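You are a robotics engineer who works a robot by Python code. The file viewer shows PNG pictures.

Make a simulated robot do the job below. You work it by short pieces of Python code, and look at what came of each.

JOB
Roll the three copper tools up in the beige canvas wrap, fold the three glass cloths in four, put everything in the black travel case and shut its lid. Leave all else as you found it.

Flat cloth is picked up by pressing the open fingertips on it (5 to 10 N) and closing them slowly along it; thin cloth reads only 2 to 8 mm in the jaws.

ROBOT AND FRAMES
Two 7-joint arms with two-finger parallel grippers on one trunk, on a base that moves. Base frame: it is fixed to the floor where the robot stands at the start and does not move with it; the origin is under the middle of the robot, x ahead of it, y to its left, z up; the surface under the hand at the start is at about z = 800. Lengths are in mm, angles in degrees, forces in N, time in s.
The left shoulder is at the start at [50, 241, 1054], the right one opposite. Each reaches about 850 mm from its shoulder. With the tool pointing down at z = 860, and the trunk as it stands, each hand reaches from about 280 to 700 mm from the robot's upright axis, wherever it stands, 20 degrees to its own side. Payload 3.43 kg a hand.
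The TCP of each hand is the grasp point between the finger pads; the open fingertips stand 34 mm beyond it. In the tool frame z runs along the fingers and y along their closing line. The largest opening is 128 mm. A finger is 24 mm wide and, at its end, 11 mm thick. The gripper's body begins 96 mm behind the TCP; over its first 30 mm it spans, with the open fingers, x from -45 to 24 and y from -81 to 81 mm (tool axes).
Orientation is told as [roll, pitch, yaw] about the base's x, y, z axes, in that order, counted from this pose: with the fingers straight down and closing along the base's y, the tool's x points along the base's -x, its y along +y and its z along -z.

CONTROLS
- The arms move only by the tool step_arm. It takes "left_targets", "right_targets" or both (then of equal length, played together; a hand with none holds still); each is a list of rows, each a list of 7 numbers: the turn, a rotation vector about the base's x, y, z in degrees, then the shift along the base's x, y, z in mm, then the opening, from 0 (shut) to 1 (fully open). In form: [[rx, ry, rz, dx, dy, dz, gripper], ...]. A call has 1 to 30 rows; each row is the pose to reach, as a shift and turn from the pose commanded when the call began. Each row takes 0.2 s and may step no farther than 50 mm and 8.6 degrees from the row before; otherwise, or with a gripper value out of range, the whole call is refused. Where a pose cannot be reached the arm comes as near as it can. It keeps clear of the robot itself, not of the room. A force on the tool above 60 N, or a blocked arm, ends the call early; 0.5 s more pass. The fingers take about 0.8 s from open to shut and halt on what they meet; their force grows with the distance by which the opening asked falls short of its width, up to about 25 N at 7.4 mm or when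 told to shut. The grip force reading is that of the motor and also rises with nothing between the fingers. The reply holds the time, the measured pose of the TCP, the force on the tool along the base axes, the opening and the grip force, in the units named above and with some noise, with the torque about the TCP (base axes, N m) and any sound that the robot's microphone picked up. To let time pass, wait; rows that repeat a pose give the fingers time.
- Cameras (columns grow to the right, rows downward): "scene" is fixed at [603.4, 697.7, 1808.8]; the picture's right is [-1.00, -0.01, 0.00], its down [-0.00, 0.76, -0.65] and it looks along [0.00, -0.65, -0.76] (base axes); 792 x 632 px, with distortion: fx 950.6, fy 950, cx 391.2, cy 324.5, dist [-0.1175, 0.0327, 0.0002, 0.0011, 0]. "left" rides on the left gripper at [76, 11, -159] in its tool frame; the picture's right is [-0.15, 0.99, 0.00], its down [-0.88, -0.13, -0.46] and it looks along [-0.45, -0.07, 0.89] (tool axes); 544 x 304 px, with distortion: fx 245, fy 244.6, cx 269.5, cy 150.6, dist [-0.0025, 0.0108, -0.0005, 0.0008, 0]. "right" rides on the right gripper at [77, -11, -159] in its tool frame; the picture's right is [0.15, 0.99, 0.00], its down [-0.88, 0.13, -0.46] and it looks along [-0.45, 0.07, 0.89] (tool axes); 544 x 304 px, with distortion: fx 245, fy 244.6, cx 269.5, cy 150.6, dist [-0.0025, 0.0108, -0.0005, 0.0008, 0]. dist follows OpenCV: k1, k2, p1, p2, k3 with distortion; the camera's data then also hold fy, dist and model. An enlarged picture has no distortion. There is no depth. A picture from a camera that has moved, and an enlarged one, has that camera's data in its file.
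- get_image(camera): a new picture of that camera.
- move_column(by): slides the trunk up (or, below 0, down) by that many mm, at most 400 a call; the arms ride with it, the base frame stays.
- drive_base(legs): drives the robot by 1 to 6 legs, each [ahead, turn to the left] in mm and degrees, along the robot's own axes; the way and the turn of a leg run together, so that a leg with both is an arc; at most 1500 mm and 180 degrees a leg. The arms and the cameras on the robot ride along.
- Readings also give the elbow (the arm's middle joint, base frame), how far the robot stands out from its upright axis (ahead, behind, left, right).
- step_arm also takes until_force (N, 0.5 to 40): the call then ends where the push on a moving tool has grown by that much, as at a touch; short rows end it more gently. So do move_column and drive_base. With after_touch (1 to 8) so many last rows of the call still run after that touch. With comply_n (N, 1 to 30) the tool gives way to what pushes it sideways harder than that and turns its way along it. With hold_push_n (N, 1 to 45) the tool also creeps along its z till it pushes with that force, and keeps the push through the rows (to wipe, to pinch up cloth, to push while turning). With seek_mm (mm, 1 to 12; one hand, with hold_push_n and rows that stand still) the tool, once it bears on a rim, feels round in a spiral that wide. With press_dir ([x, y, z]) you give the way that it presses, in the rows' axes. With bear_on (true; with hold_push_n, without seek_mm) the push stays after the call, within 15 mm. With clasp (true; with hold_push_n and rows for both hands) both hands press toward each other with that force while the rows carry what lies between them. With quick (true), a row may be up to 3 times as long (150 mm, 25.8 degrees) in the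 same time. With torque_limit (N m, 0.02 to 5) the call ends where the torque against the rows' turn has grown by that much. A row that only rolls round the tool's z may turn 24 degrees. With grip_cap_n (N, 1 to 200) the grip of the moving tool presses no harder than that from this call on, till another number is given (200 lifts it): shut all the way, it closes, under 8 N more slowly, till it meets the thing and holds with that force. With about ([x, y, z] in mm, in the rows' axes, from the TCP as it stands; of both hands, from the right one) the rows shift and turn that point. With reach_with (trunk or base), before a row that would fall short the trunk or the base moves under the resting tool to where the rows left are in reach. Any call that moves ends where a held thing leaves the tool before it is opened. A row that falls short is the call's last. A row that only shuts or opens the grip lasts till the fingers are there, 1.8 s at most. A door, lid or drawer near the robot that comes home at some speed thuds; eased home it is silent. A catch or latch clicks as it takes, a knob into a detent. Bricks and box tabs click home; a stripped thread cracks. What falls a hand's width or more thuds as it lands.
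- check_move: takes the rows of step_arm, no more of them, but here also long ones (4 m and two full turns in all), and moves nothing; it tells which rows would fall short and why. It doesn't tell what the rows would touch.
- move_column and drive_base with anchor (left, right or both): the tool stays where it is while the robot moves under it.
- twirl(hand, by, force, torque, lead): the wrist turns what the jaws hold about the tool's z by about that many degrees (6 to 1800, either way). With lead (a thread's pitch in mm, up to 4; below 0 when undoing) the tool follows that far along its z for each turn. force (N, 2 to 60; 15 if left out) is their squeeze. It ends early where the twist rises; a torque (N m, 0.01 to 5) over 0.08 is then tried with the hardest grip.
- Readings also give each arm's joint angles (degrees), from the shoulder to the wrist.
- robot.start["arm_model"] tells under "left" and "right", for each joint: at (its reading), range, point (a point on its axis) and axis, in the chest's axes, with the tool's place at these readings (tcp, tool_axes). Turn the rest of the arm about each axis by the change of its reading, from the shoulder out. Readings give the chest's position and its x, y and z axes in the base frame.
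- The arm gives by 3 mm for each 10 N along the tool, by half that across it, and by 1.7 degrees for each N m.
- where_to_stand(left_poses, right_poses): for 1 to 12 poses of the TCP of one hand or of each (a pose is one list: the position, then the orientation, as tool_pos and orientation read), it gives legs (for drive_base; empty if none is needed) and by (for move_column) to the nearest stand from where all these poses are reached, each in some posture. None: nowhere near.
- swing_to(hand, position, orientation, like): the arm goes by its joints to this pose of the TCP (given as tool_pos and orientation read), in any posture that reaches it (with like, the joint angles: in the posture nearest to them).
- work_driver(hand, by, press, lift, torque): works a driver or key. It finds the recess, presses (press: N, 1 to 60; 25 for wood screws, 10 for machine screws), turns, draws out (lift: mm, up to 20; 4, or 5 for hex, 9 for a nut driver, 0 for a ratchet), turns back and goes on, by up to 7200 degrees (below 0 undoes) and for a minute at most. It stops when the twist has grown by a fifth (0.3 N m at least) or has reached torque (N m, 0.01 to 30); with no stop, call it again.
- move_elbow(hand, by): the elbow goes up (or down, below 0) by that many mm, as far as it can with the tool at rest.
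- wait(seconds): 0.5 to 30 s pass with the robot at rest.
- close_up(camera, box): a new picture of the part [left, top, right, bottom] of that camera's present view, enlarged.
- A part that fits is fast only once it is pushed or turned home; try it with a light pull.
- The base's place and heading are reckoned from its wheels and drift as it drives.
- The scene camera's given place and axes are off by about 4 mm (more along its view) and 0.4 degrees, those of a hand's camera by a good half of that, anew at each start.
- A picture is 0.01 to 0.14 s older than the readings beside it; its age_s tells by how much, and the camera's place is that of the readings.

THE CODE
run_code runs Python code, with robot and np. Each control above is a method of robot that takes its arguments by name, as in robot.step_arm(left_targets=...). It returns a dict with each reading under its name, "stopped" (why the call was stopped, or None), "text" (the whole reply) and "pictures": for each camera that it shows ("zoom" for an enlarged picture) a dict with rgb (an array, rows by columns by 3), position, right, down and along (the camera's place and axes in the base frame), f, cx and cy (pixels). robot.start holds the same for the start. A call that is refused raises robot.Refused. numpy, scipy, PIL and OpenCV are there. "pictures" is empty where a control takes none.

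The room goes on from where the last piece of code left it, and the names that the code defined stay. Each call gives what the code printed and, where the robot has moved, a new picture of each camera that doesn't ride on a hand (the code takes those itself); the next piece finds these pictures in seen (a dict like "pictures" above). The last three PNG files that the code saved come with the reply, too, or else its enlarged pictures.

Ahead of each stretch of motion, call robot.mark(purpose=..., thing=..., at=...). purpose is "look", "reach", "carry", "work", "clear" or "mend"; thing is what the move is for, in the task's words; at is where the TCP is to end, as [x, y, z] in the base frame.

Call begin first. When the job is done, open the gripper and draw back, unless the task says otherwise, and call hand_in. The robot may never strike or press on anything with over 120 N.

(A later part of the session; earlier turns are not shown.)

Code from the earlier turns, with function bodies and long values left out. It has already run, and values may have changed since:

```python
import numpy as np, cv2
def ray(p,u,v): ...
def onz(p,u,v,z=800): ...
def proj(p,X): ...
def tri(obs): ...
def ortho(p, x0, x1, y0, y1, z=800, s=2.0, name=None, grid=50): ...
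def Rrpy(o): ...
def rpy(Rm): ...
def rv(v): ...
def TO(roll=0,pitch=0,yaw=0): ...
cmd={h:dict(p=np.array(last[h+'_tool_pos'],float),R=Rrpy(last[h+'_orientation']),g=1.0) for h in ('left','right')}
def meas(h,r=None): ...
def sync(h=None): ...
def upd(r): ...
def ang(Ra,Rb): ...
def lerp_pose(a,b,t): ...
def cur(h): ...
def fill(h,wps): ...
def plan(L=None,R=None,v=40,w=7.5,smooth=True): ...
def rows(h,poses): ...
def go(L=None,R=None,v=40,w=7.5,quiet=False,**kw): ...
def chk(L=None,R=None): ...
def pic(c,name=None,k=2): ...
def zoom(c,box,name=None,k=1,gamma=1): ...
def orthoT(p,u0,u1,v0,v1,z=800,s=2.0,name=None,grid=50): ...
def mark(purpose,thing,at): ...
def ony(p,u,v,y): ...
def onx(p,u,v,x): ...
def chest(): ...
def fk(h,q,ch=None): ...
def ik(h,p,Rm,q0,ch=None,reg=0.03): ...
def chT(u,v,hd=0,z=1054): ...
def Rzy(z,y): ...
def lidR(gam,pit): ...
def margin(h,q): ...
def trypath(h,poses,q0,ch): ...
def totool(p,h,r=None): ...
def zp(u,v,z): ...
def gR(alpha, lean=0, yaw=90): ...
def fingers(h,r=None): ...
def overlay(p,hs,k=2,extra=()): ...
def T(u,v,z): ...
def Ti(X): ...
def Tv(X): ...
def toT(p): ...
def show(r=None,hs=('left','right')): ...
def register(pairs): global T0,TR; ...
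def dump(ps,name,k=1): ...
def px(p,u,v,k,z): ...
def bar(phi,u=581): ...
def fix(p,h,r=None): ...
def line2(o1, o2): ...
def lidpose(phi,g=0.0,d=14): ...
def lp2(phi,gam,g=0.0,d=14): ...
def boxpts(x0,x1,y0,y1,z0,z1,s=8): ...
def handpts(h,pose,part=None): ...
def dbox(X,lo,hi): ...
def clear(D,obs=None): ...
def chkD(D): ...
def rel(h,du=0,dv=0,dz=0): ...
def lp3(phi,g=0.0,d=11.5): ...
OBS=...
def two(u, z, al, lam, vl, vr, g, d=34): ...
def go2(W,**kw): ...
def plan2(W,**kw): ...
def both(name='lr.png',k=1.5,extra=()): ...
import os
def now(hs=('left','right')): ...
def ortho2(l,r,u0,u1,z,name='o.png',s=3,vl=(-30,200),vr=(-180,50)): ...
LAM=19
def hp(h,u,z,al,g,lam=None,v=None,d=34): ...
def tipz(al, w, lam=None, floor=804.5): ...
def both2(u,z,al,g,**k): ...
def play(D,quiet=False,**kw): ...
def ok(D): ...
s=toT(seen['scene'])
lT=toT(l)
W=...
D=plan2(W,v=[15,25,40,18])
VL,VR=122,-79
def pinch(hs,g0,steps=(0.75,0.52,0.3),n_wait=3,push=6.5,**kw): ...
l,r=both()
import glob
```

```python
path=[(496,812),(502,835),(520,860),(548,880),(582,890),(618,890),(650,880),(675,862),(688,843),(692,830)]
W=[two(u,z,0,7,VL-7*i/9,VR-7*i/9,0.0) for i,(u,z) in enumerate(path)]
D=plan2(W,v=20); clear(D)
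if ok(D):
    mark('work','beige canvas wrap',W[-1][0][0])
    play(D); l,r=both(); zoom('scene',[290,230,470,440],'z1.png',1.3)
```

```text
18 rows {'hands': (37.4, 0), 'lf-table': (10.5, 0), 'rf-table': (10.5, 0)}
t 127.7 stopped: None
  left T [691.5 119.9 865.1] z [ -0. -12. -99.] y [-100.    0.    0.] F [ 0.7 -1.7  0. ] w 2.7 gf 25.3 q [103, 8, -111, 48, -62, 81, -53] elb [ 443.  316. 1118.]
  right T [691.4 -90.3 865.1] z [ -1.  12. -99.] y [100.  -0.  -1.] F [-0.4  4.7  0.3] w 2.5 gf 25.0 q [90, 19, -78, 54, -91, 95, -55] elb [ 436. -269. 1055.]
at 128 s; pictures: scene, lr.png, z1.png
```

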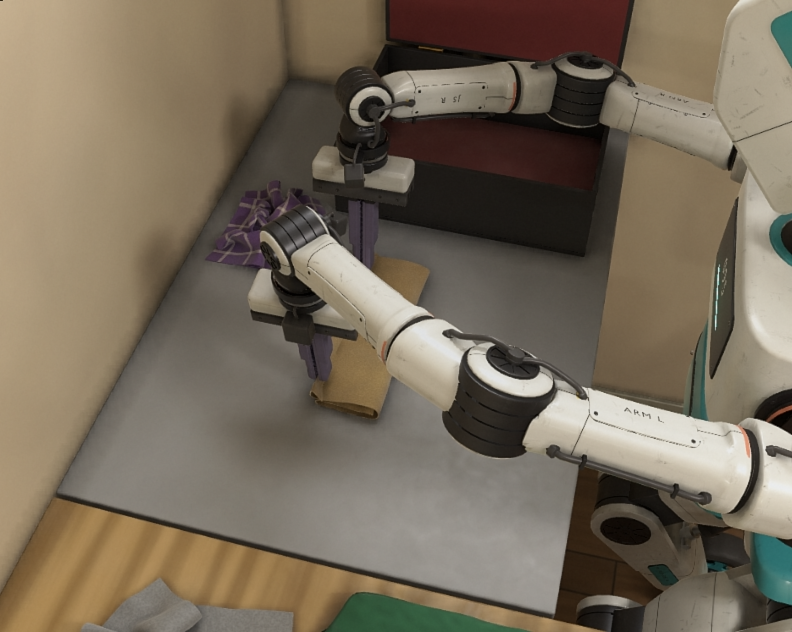

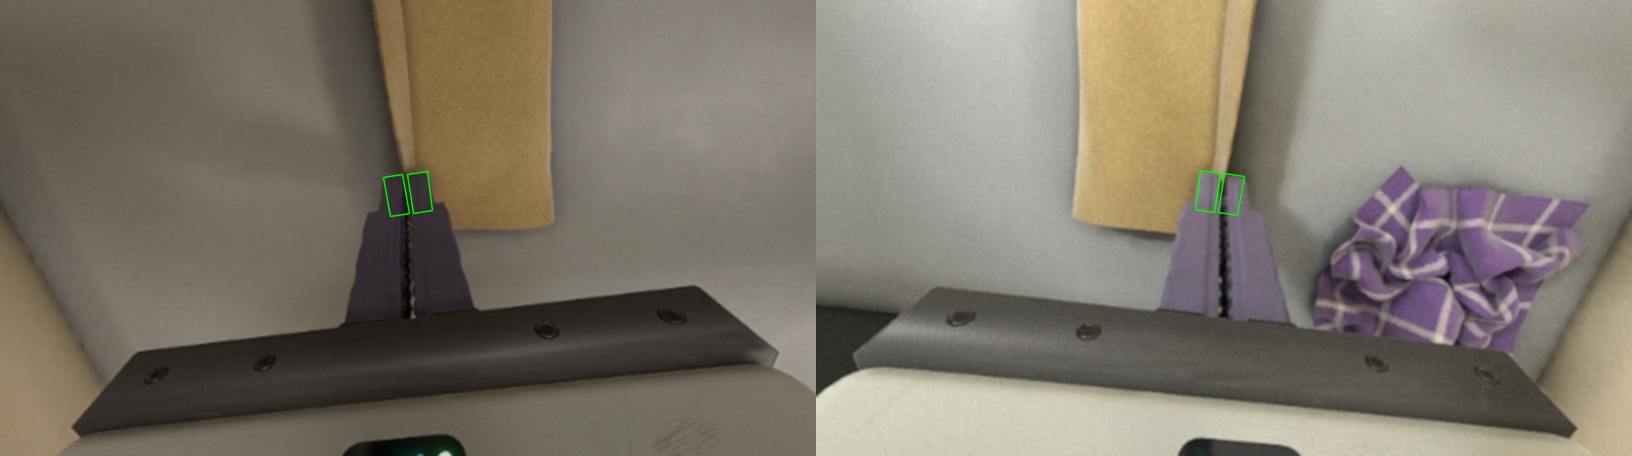

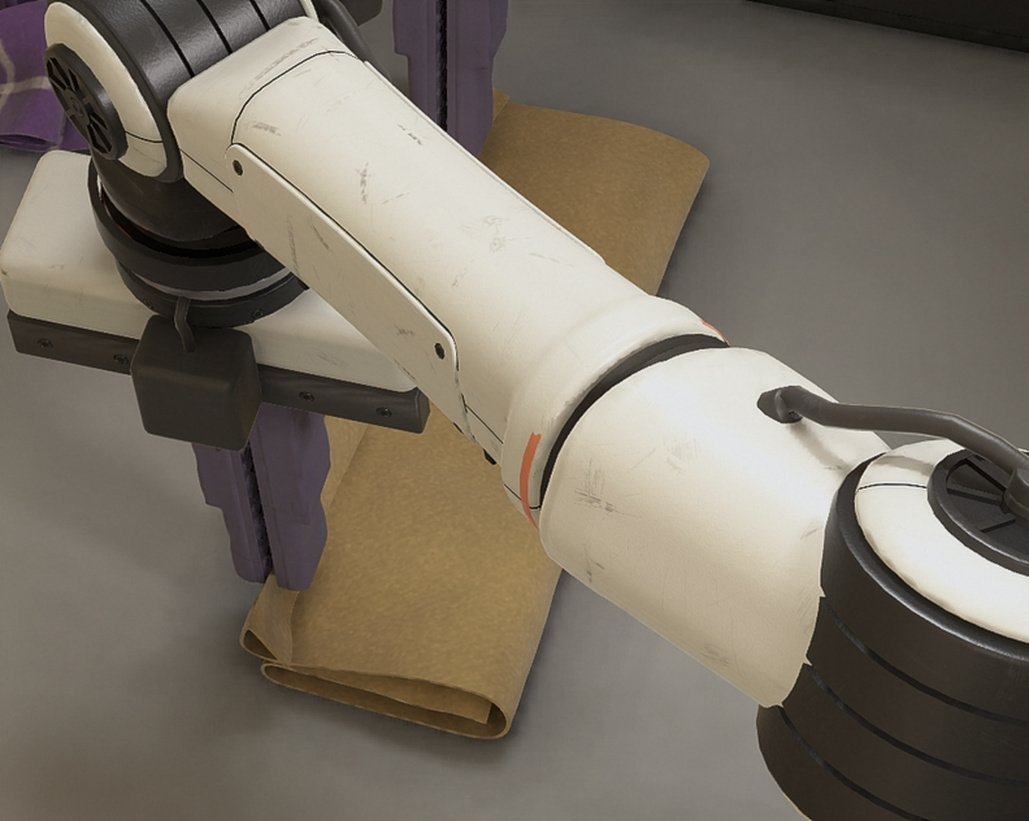

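```python
sync()
VL,VR=115,-86
path=[(686,848,0),(670,867,0),(644,882,0),(610,888,0),(570,880,0),(535,860,0),(505,838,-2),(470,828,-5),(440,826,-8),(410,828,-10)]
W=[two(u,z,al,7.5,VL,VR,0.0) for u,z,al in path]
D=plan2(W,v=26); clear(D)
if ok(D):
    mark('work','beige canvas wrap',W[-1][0][0])
    play(D); l,r=both(); zoom('scene',[380,250,560,460],'z1.png',1.3); ortho2(l,r,380,650,806,s=2.6)
```

```text
18 rows {'hands': (40.8, 0), 'lf-table': (22.9, 15), 'rf-table': (22.9, 15)}
t 131.7 stopped: None
  left T [416.1 119.  861. ] z [-17. -13. -98.] y [-99.  -0.  17.] F [ 1.4 -2.9  1.2] w 2.7 gf 24.7 q [118, 29, -114, 118, -59, 66, -13] elb [ 392.  429. 1181.]
  right T [415.8 -91.4 861.1] z [-17.  13. -98.] y [ 98.  -0. -18.] F [0.8 5.2 0.5] w 2.5 gf 25.0 q [83, 47, -74, 123, -77, 96, -13] elb [ 359. -401. 1032.]
at 132 s; pictures: scene, o1.png, o2.png, o.png
```

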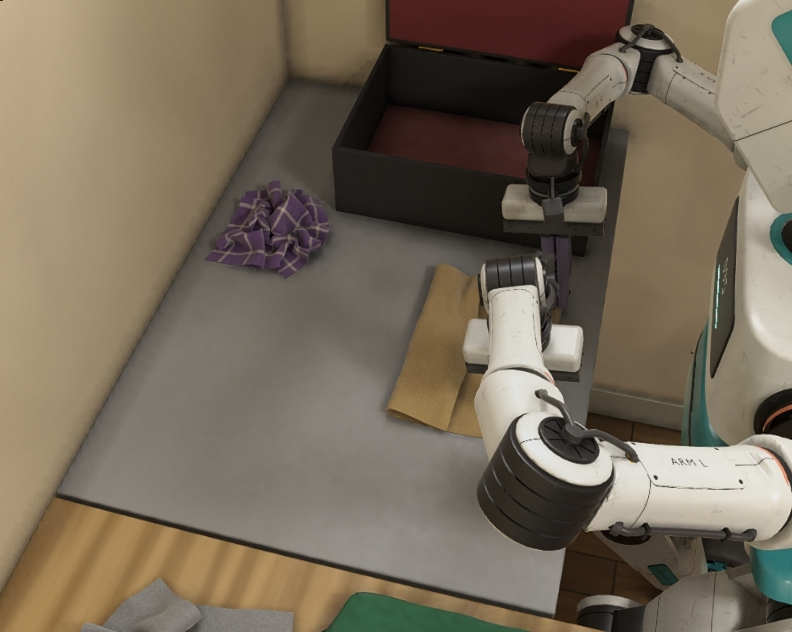

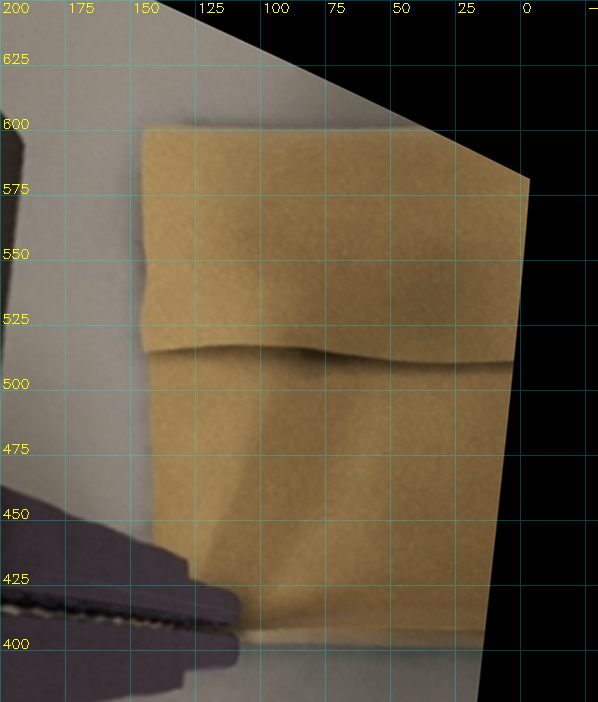

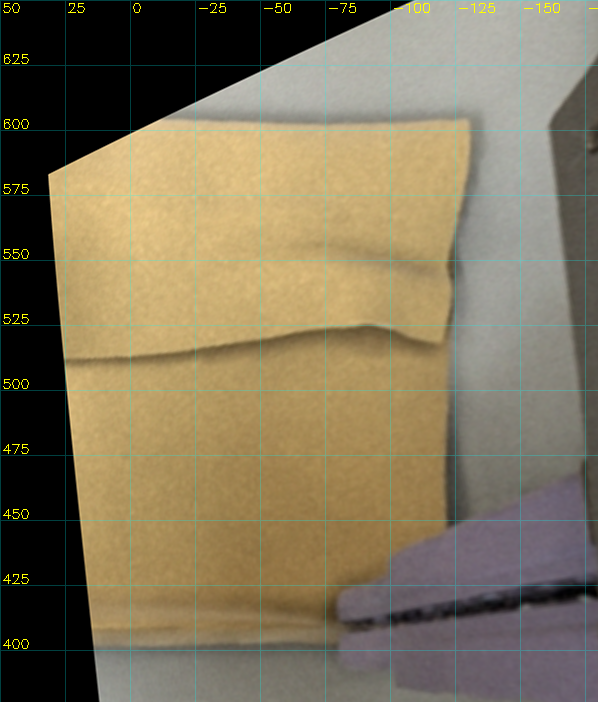

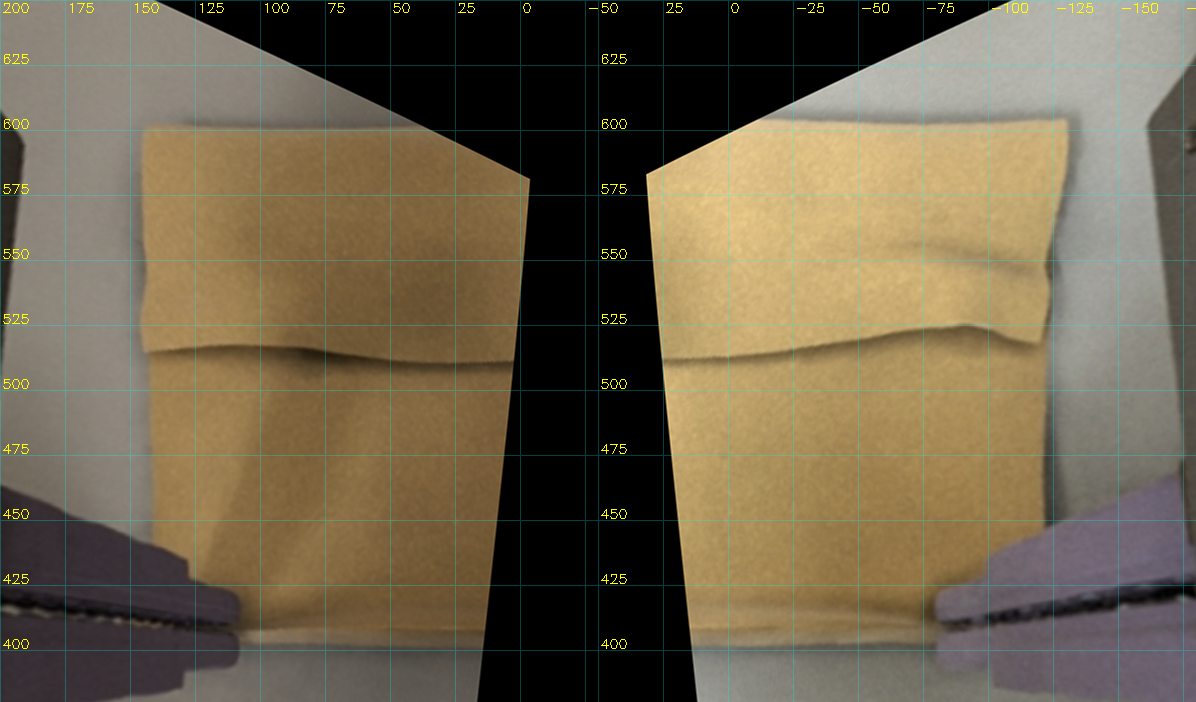

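```python
path=[(418,850,-9),(436,878,-7),(462,901,-5),(492,916,-2),(520,924,0),(540,943,0),(562,963,0)]
W=[two(u,z,al,7.5,VL,VR,0.0) for u,z,al in path]
D=plan2(W,v=[26,26,26,26,20,12,12]); clear(D)
if ok(D):
    mark('work','beige canvas wrap',W[-1][0][0])
    play(D); l,r=both(); zoom('scene',[350,250,530,460],'z1.png',1.3)
```

```text
15 rows {'hands': (40.8, 0), 'lf-table': (46.7, 0), 'rf-table': (46.7, 0)}
t 135.4 stopped: None
  left T [562.3 118.7 996.7] z [ -1. -13. -99.] y [-100.    0.    1.] F [-0.1 -4.1 -1.8] w 2.7 gf 25.2 q [124, 22, -107, 83, -54, 85, -33] elb [ 388.  392. 1215.]
  right T [562.  -91.6 996.4] z [ -0.  13. -99.] y [100.  -0.  -0.] F [-0.7  3.6 -0.8] w 2.5 gf 24.9 q [104, 34, -78, 88, -74, 104, -32] elb [ 393. -346. 1123.]
at 136 s; pictures: scene, lr.png, z1.png
```

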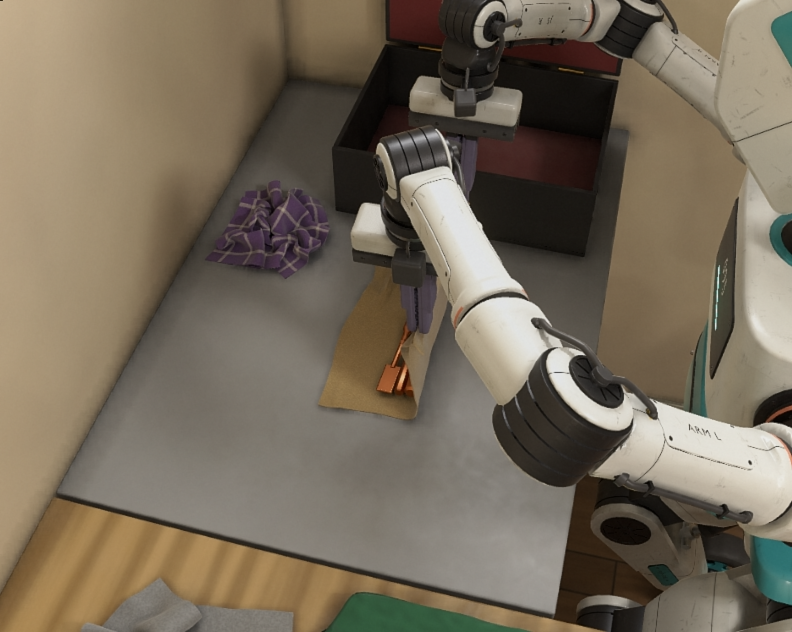

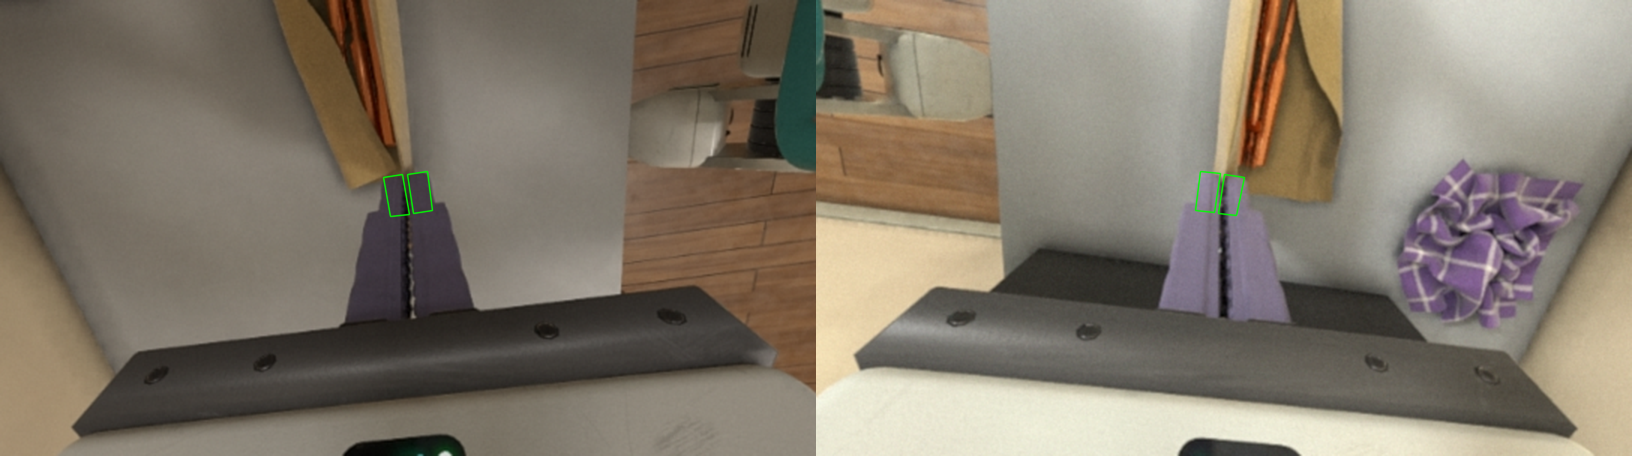

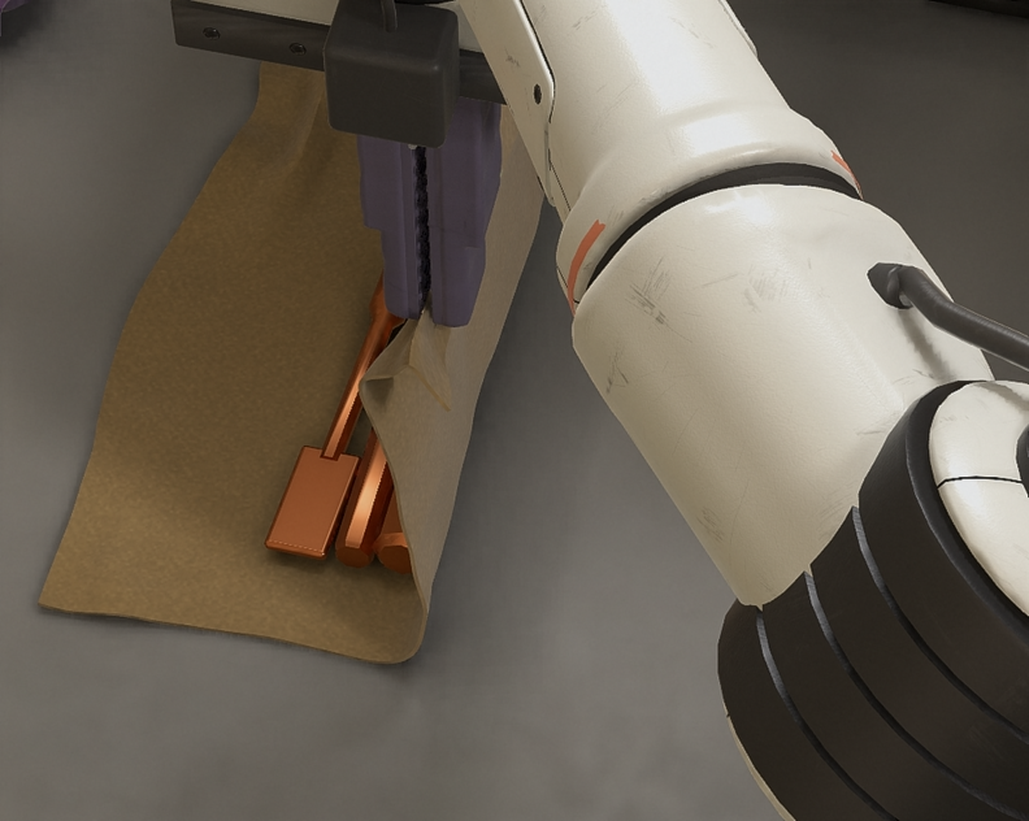

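```python
path=[(535,957,0),(500,940,-1),(465,913,-3),(437,880,-5),(418,845,-6),(411,822,-6),(410,812,-6)]
W=[two(u,z,al,7.5,VL,VR,0.0) for u,z,al in path]
D=plan2(W,v=[28,30,30,30,30,22,10]); clear(D)
if ok(D):
    mark('mend','beige canvas wrap',W[-1][0][0])
    play(D)
    go2([two(410,812,-6,7.5,VL,VR,0.2)],quiet=True)
    W=[two(410,835,-5,7.5,VL,VR,0.22),two(440,868,-3,7.5,VL,VR,0.3),two(620,862,0,7,VL,VR,0.33),two(655,845,0,7,VL,VR,0.33)]
    D=plan2(W,v=[14,30,45,25]); clear(D)
    mark('reach','far edge of the beige canvas wrap',two(665,804,0,7,VL,VR,0)[0][0])
    if ok(D):
        play(D); l,r=both(); ortho2(l,r,520,760,805,s=2.8)
        for f in glob.glob('/tmp/o[12].png'): os.remove(f)
```

```text
13 rows {'hands': (40.8, 0), 'lf-table': (9.3, 12), 'rf-table': (9.3, 12)}
t 139.0 stopped: None
  left T [413.9 119.4 845.2] z [-10. -13. -99.] y [-99.  -0.  11.] F [-0.3 -3.2 -0.4] w 2.7 gf 24.7 q [119, 29, -116, 121, -65, 62, -9] elb [ 391.  428. 1183.]
  right T [413.1 -91.  844.9] z [-10.  13. -99.] y [ 99.   0. -10.] F [-0.   2.9  0.5] w 2.5 gf 25.4 q [90, 49, -84, 127, -80, 88, -12] elb [ 352. -409. 1054.]
10 rows {'hands': (37.4, 7), 'lf-table': (19.6, 0), 'rf-table': (19.6, 0)}
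t 142.2 stopped: None
  left T [655.1 119.3 878.9] z [ -1. -12. -99.] y [-100.    0.    1.] F [ 1.1 -0.6 -0.3] w 42.0 gf 0.1 q [108, 13, -112, 63, -61, 78, -46] elb [ 434.  348. 1142.]
  right T [655.3 -91.1 878. ] z [ -1.  12. -99.] y [100.   0.  -1.] F [-0.5  1.5  0.3] w 42.6 gf 0.0 q [93, 26, -84, 68, -85, 93, -47] elb [ 424. -304. 1072.]
at 142 s; pictures: scene, lr.png, o.png
```

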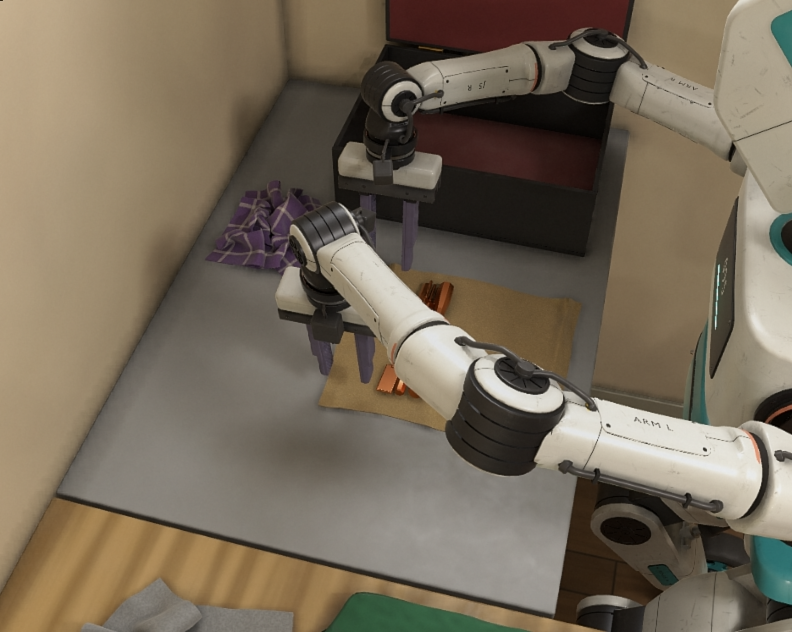

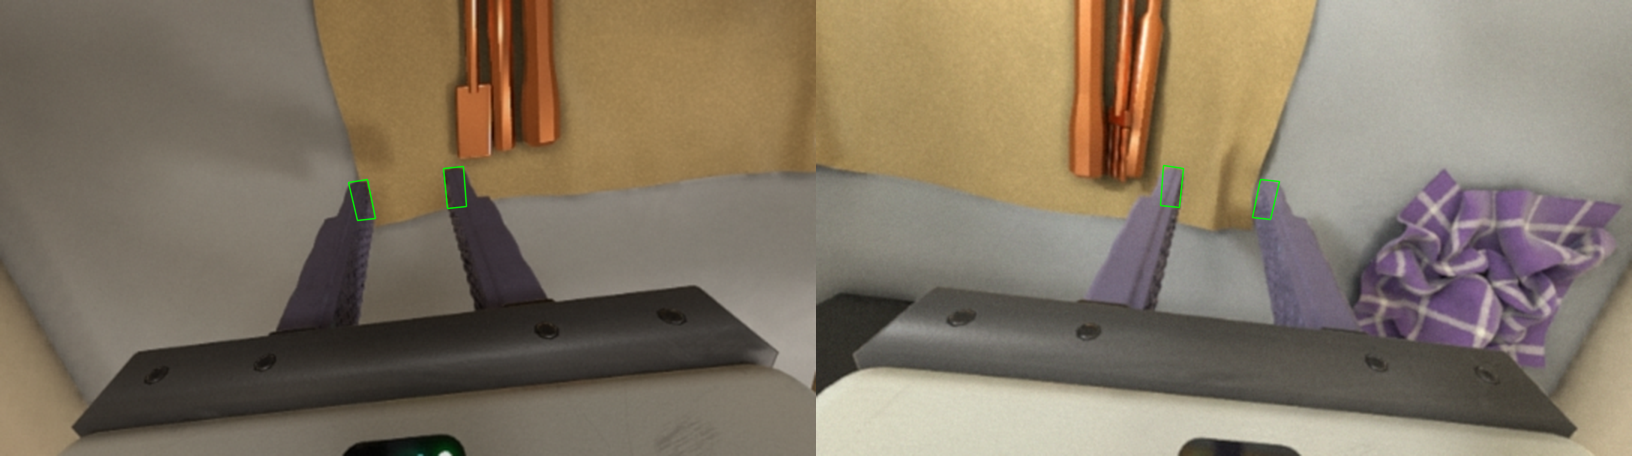

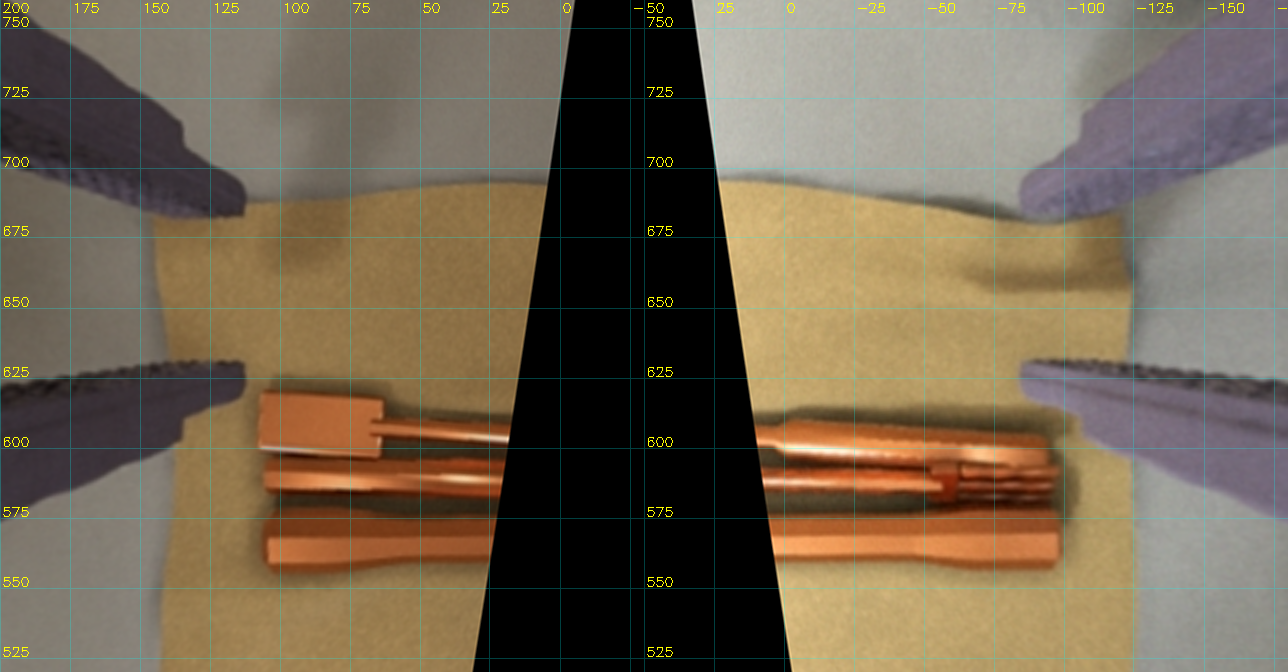

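```python
VL,VR=112,-90
W=[(hp('left',659,820,0,0.32,lam=7),hp('right',656,820,0,0.32,lam=7)),(hp('left',659,804,0,0.32,lam=7),hp('right',656,804,0,0.32,lam=7))]
go2(W,v=[15,8],quiet=True)
mark('work','beige canvas wrap',two(552,834,45,8,VL,VR,0)[0][0])
r_=pinch(('left','right'),0.32)
l,r=both(); ortho2(l,r,520,760,809,s=2.8)
for f in glob.glob('/tmp/o[12].png'): os.remove(f)
```

```text
t 156.2 stopped: None
  left T [659.1 115.3 836.6] z [  0. -13. -99.] y [-100.   -0.   -0.] F [-1.   1.1  8.4] w 2.9 gf 4.2 q [104, 12, -113, 63, -63, 74, -45] elb [ 440.  344. 1120.]
  right T [655.3 -94.2 836.9] z [  1.  12. -99.] y [100.  -0.   1.] F [-0.2  1.9  5.1] w 2.9 gf 5.7 q [89, 27, -85, 70, -87, 89, -47] elb [ 420. -311. 1051.]
at 156 s; pictures: scene, lr.png, o.png
```

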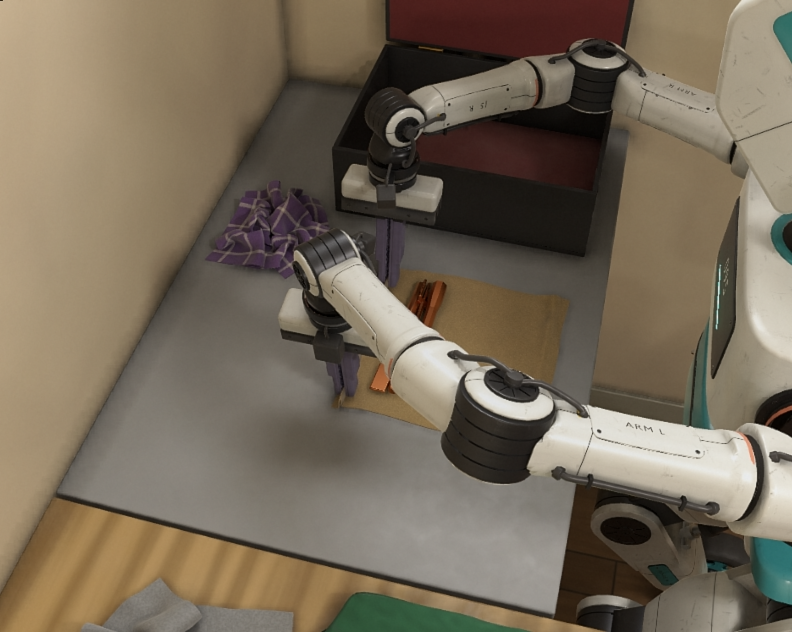

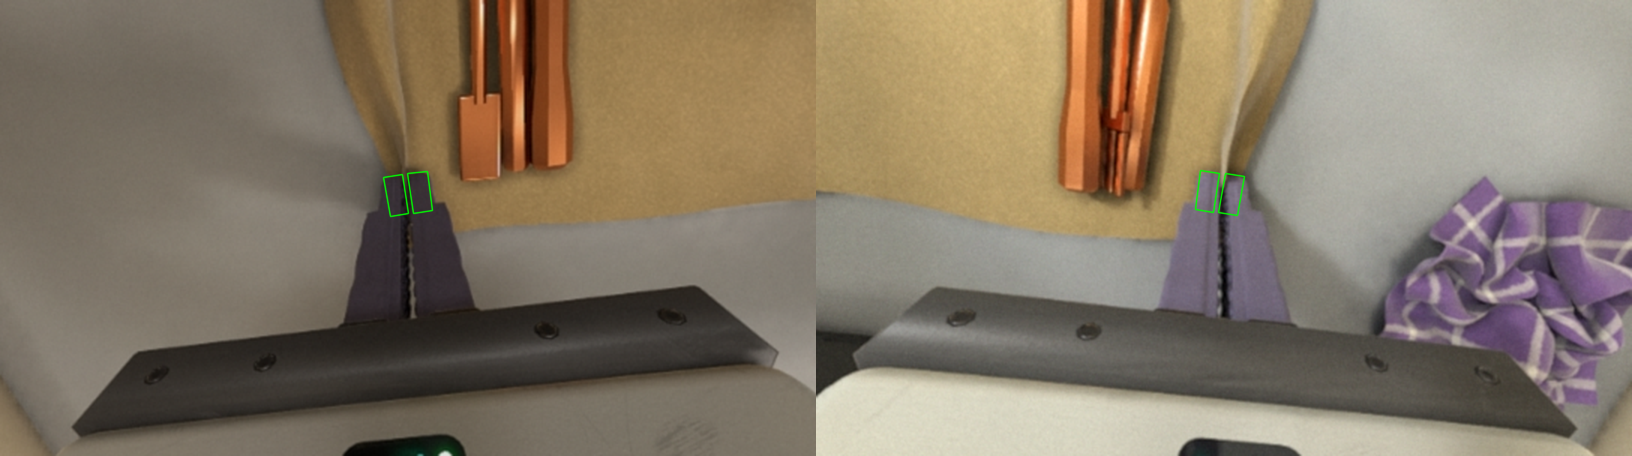

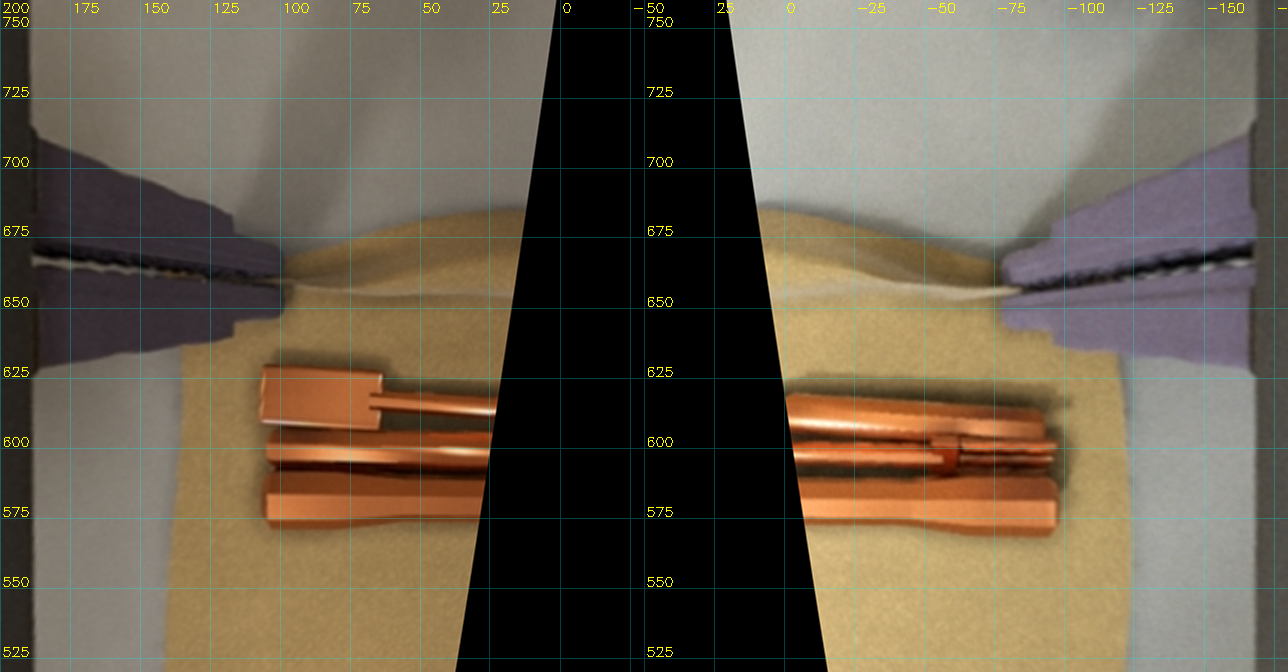

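```python
print({h:(Ti(cmd[h]['p']),cmd[h]['g']) for h in cmd})
VL,VR=111,-90
path=[(657,811,0),(652,825,5),(641,837,11),(623,845,18),(602,846,25),(582,843,32),(567,839,38),(556,836,42)]
W=[two(u,z,al,8 if i else 7,VL,VR,0.0) for i,(u,z,al) in enumerate(path)]
D=plan2(W,v=14); clear(D)
if ok(D):
    mark('work','beige canvas wrap',W[-1][0][0])
    play(D); l,r=both(); zs=toT(zoom('scene',[340,250,530,440],'z1.png',1.3))
```

```text
{'left': (array([659.1, 114.7, 832. ]), 0.0), 'right': (array([655.3, -93.6, 832.3]), 0.0)}
14 rows {'hands': (37.4, 0), 'lf-table': (9.5, 0), 'rf-table': (9.5, 0)}
t 159.5 stopped: None
  left T [533.7 117.5 860.7] z [ 66. -14. -74.] y [-75.   0. -67.] F [ 0.6 -1.2  1.1] w 2.9 gf 4.1 q [124, 22, -126, 133, -128, 62, 32] elb [ 391.  396. 1208.]
  right T [533.8 -95.4 861. ] z [ 66.  13. -74.] y [75.  0. 66.] F [-0.1  3.4 -1.9] w 2.9 gf 6.0 q [86, 54, -90, 139, -135, 79, -4] elb [ 334. -425. 1039.]
at 159 s; pictures: scene, lr.png, z1.png
```

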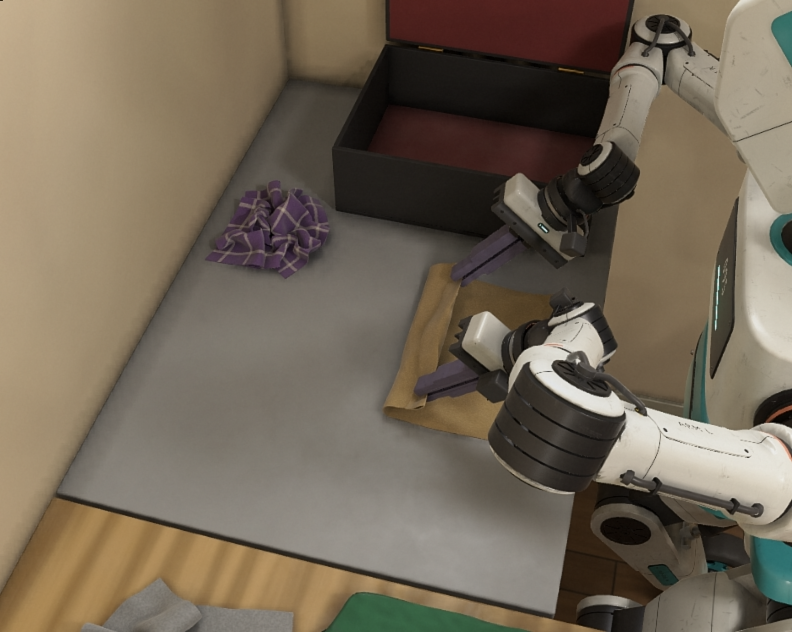

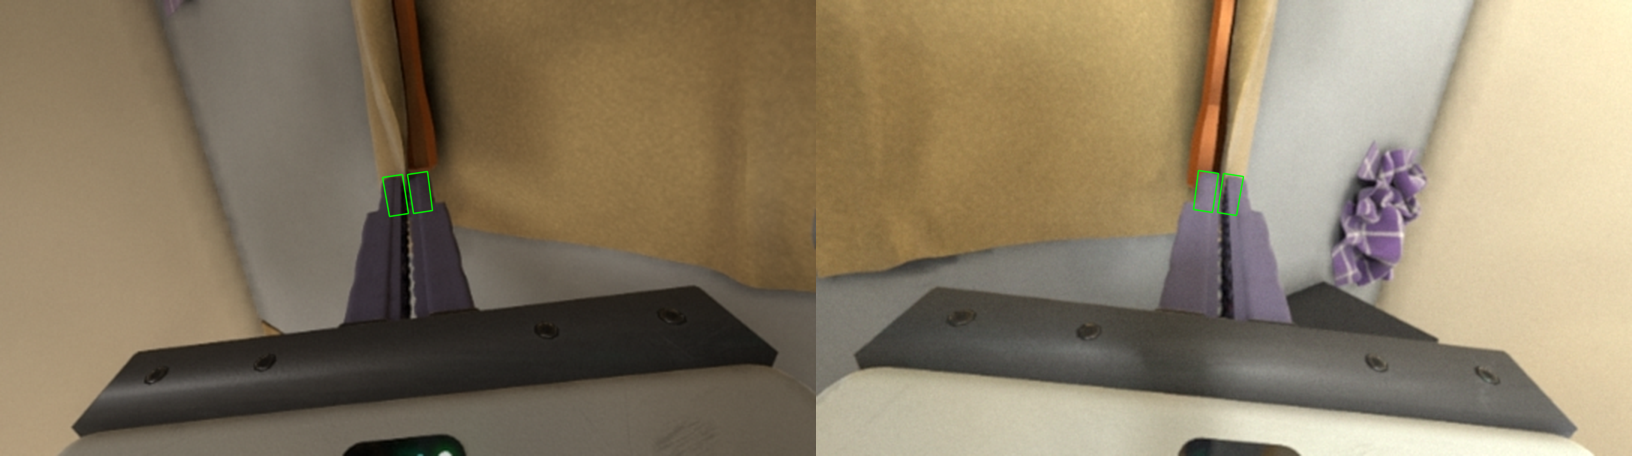

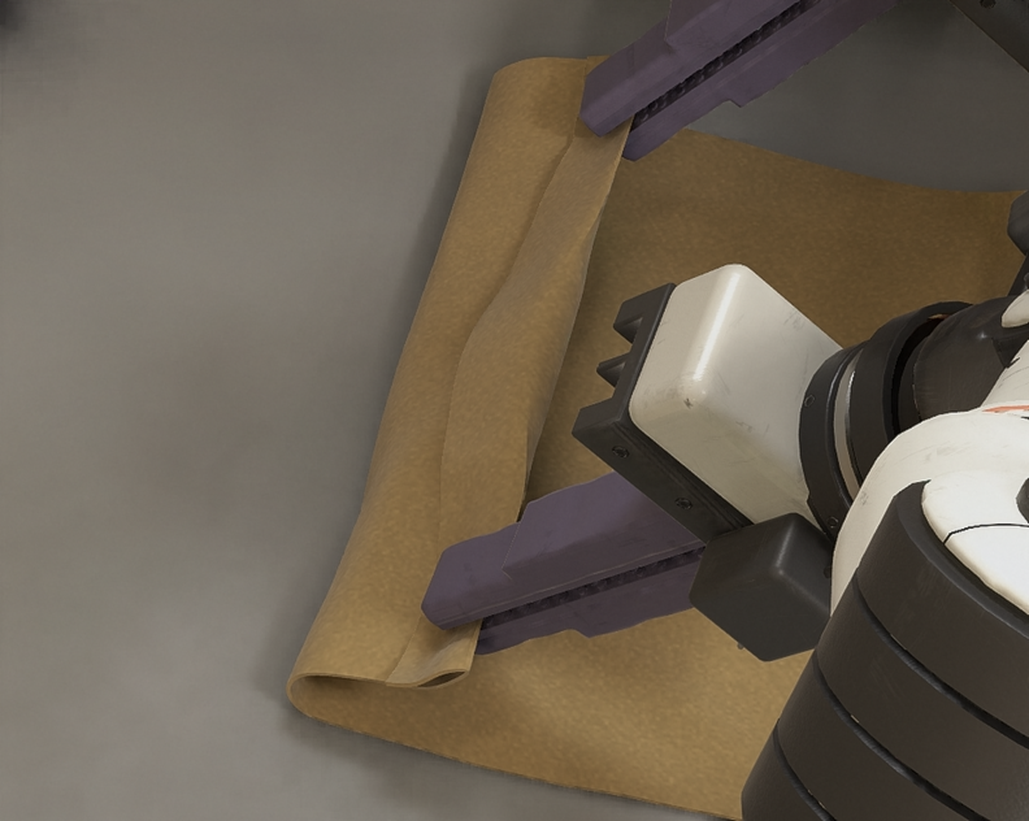

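```python
l,r=both('lr.png')
s=pic('scene','s.png',1.5)
z=zoom('scene',[330,170,560,350],'z.png')
print(Ti(cmd['left']['p']),Ti(cmd['right']['p']),cmd['left']['g'],VL,VR,LAM)
print(OBS)
```

```text
[533.5 115.7 861. ] [533.5 -94.7 861. ] 0.0 111 -90 19
{'case': ([386, -510, 700], [776, -221, 923]), 'lid': ([386, -535, 920], [776, -508, 1215]), 'table': ([345, -560, 770], [970, 1500, 800]), 'wall': ([960, -900, 0], [1100, 1500, 2500]), 'rwall': ([-900, -700, 0], [1100, -550, 2500])}
at 159 s; pictures: lr.png, s.png, z.png
```

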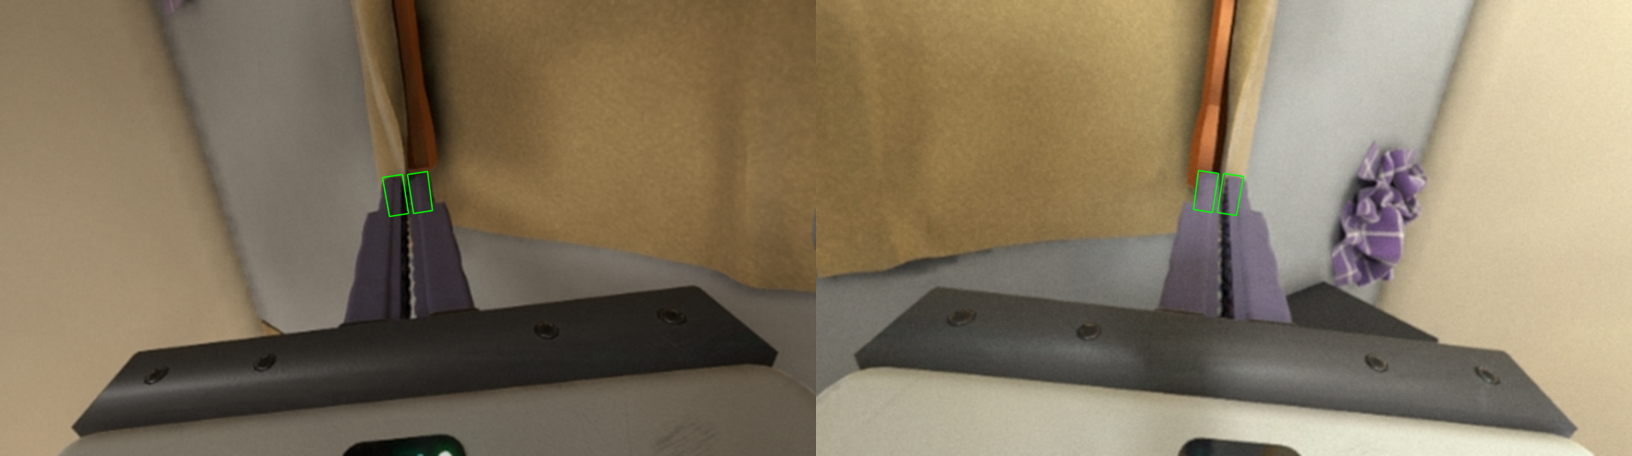

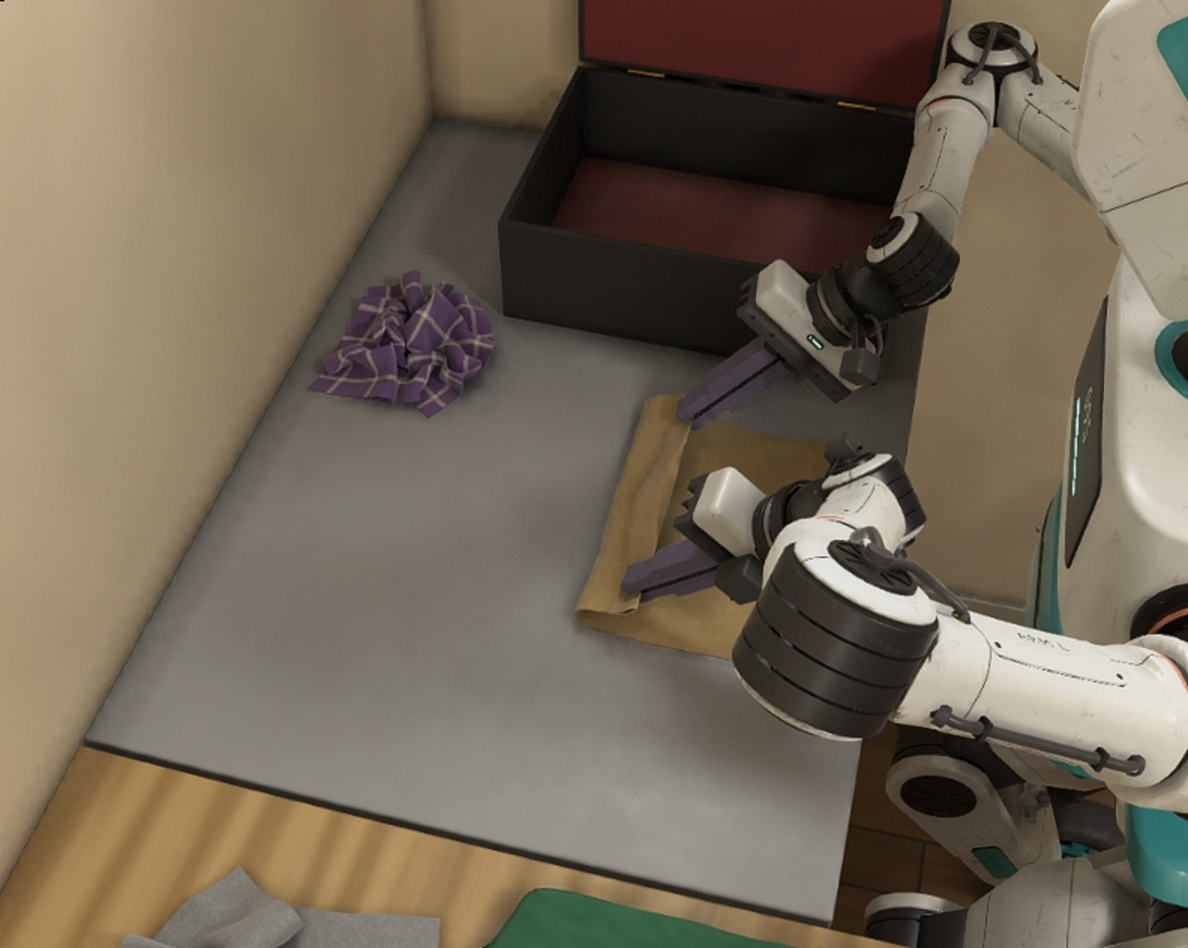

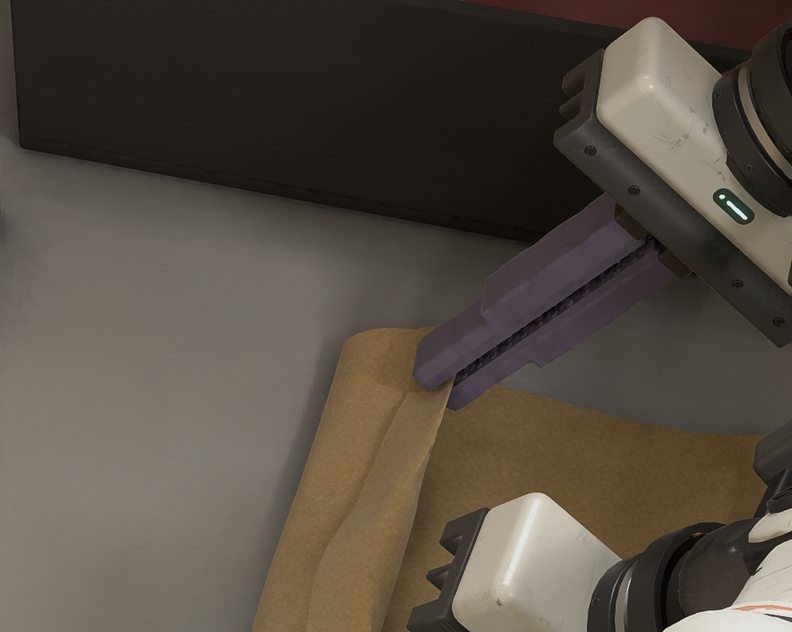

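```python
z=zoom('scene',[360,340,492,446],'z.png',gamma=0.8)
z2=zoom('scene',[190,165,350,293],'z2.png',gamma=0.8)
```

```text
at 159 s; pictures: z.png, z2.png
```

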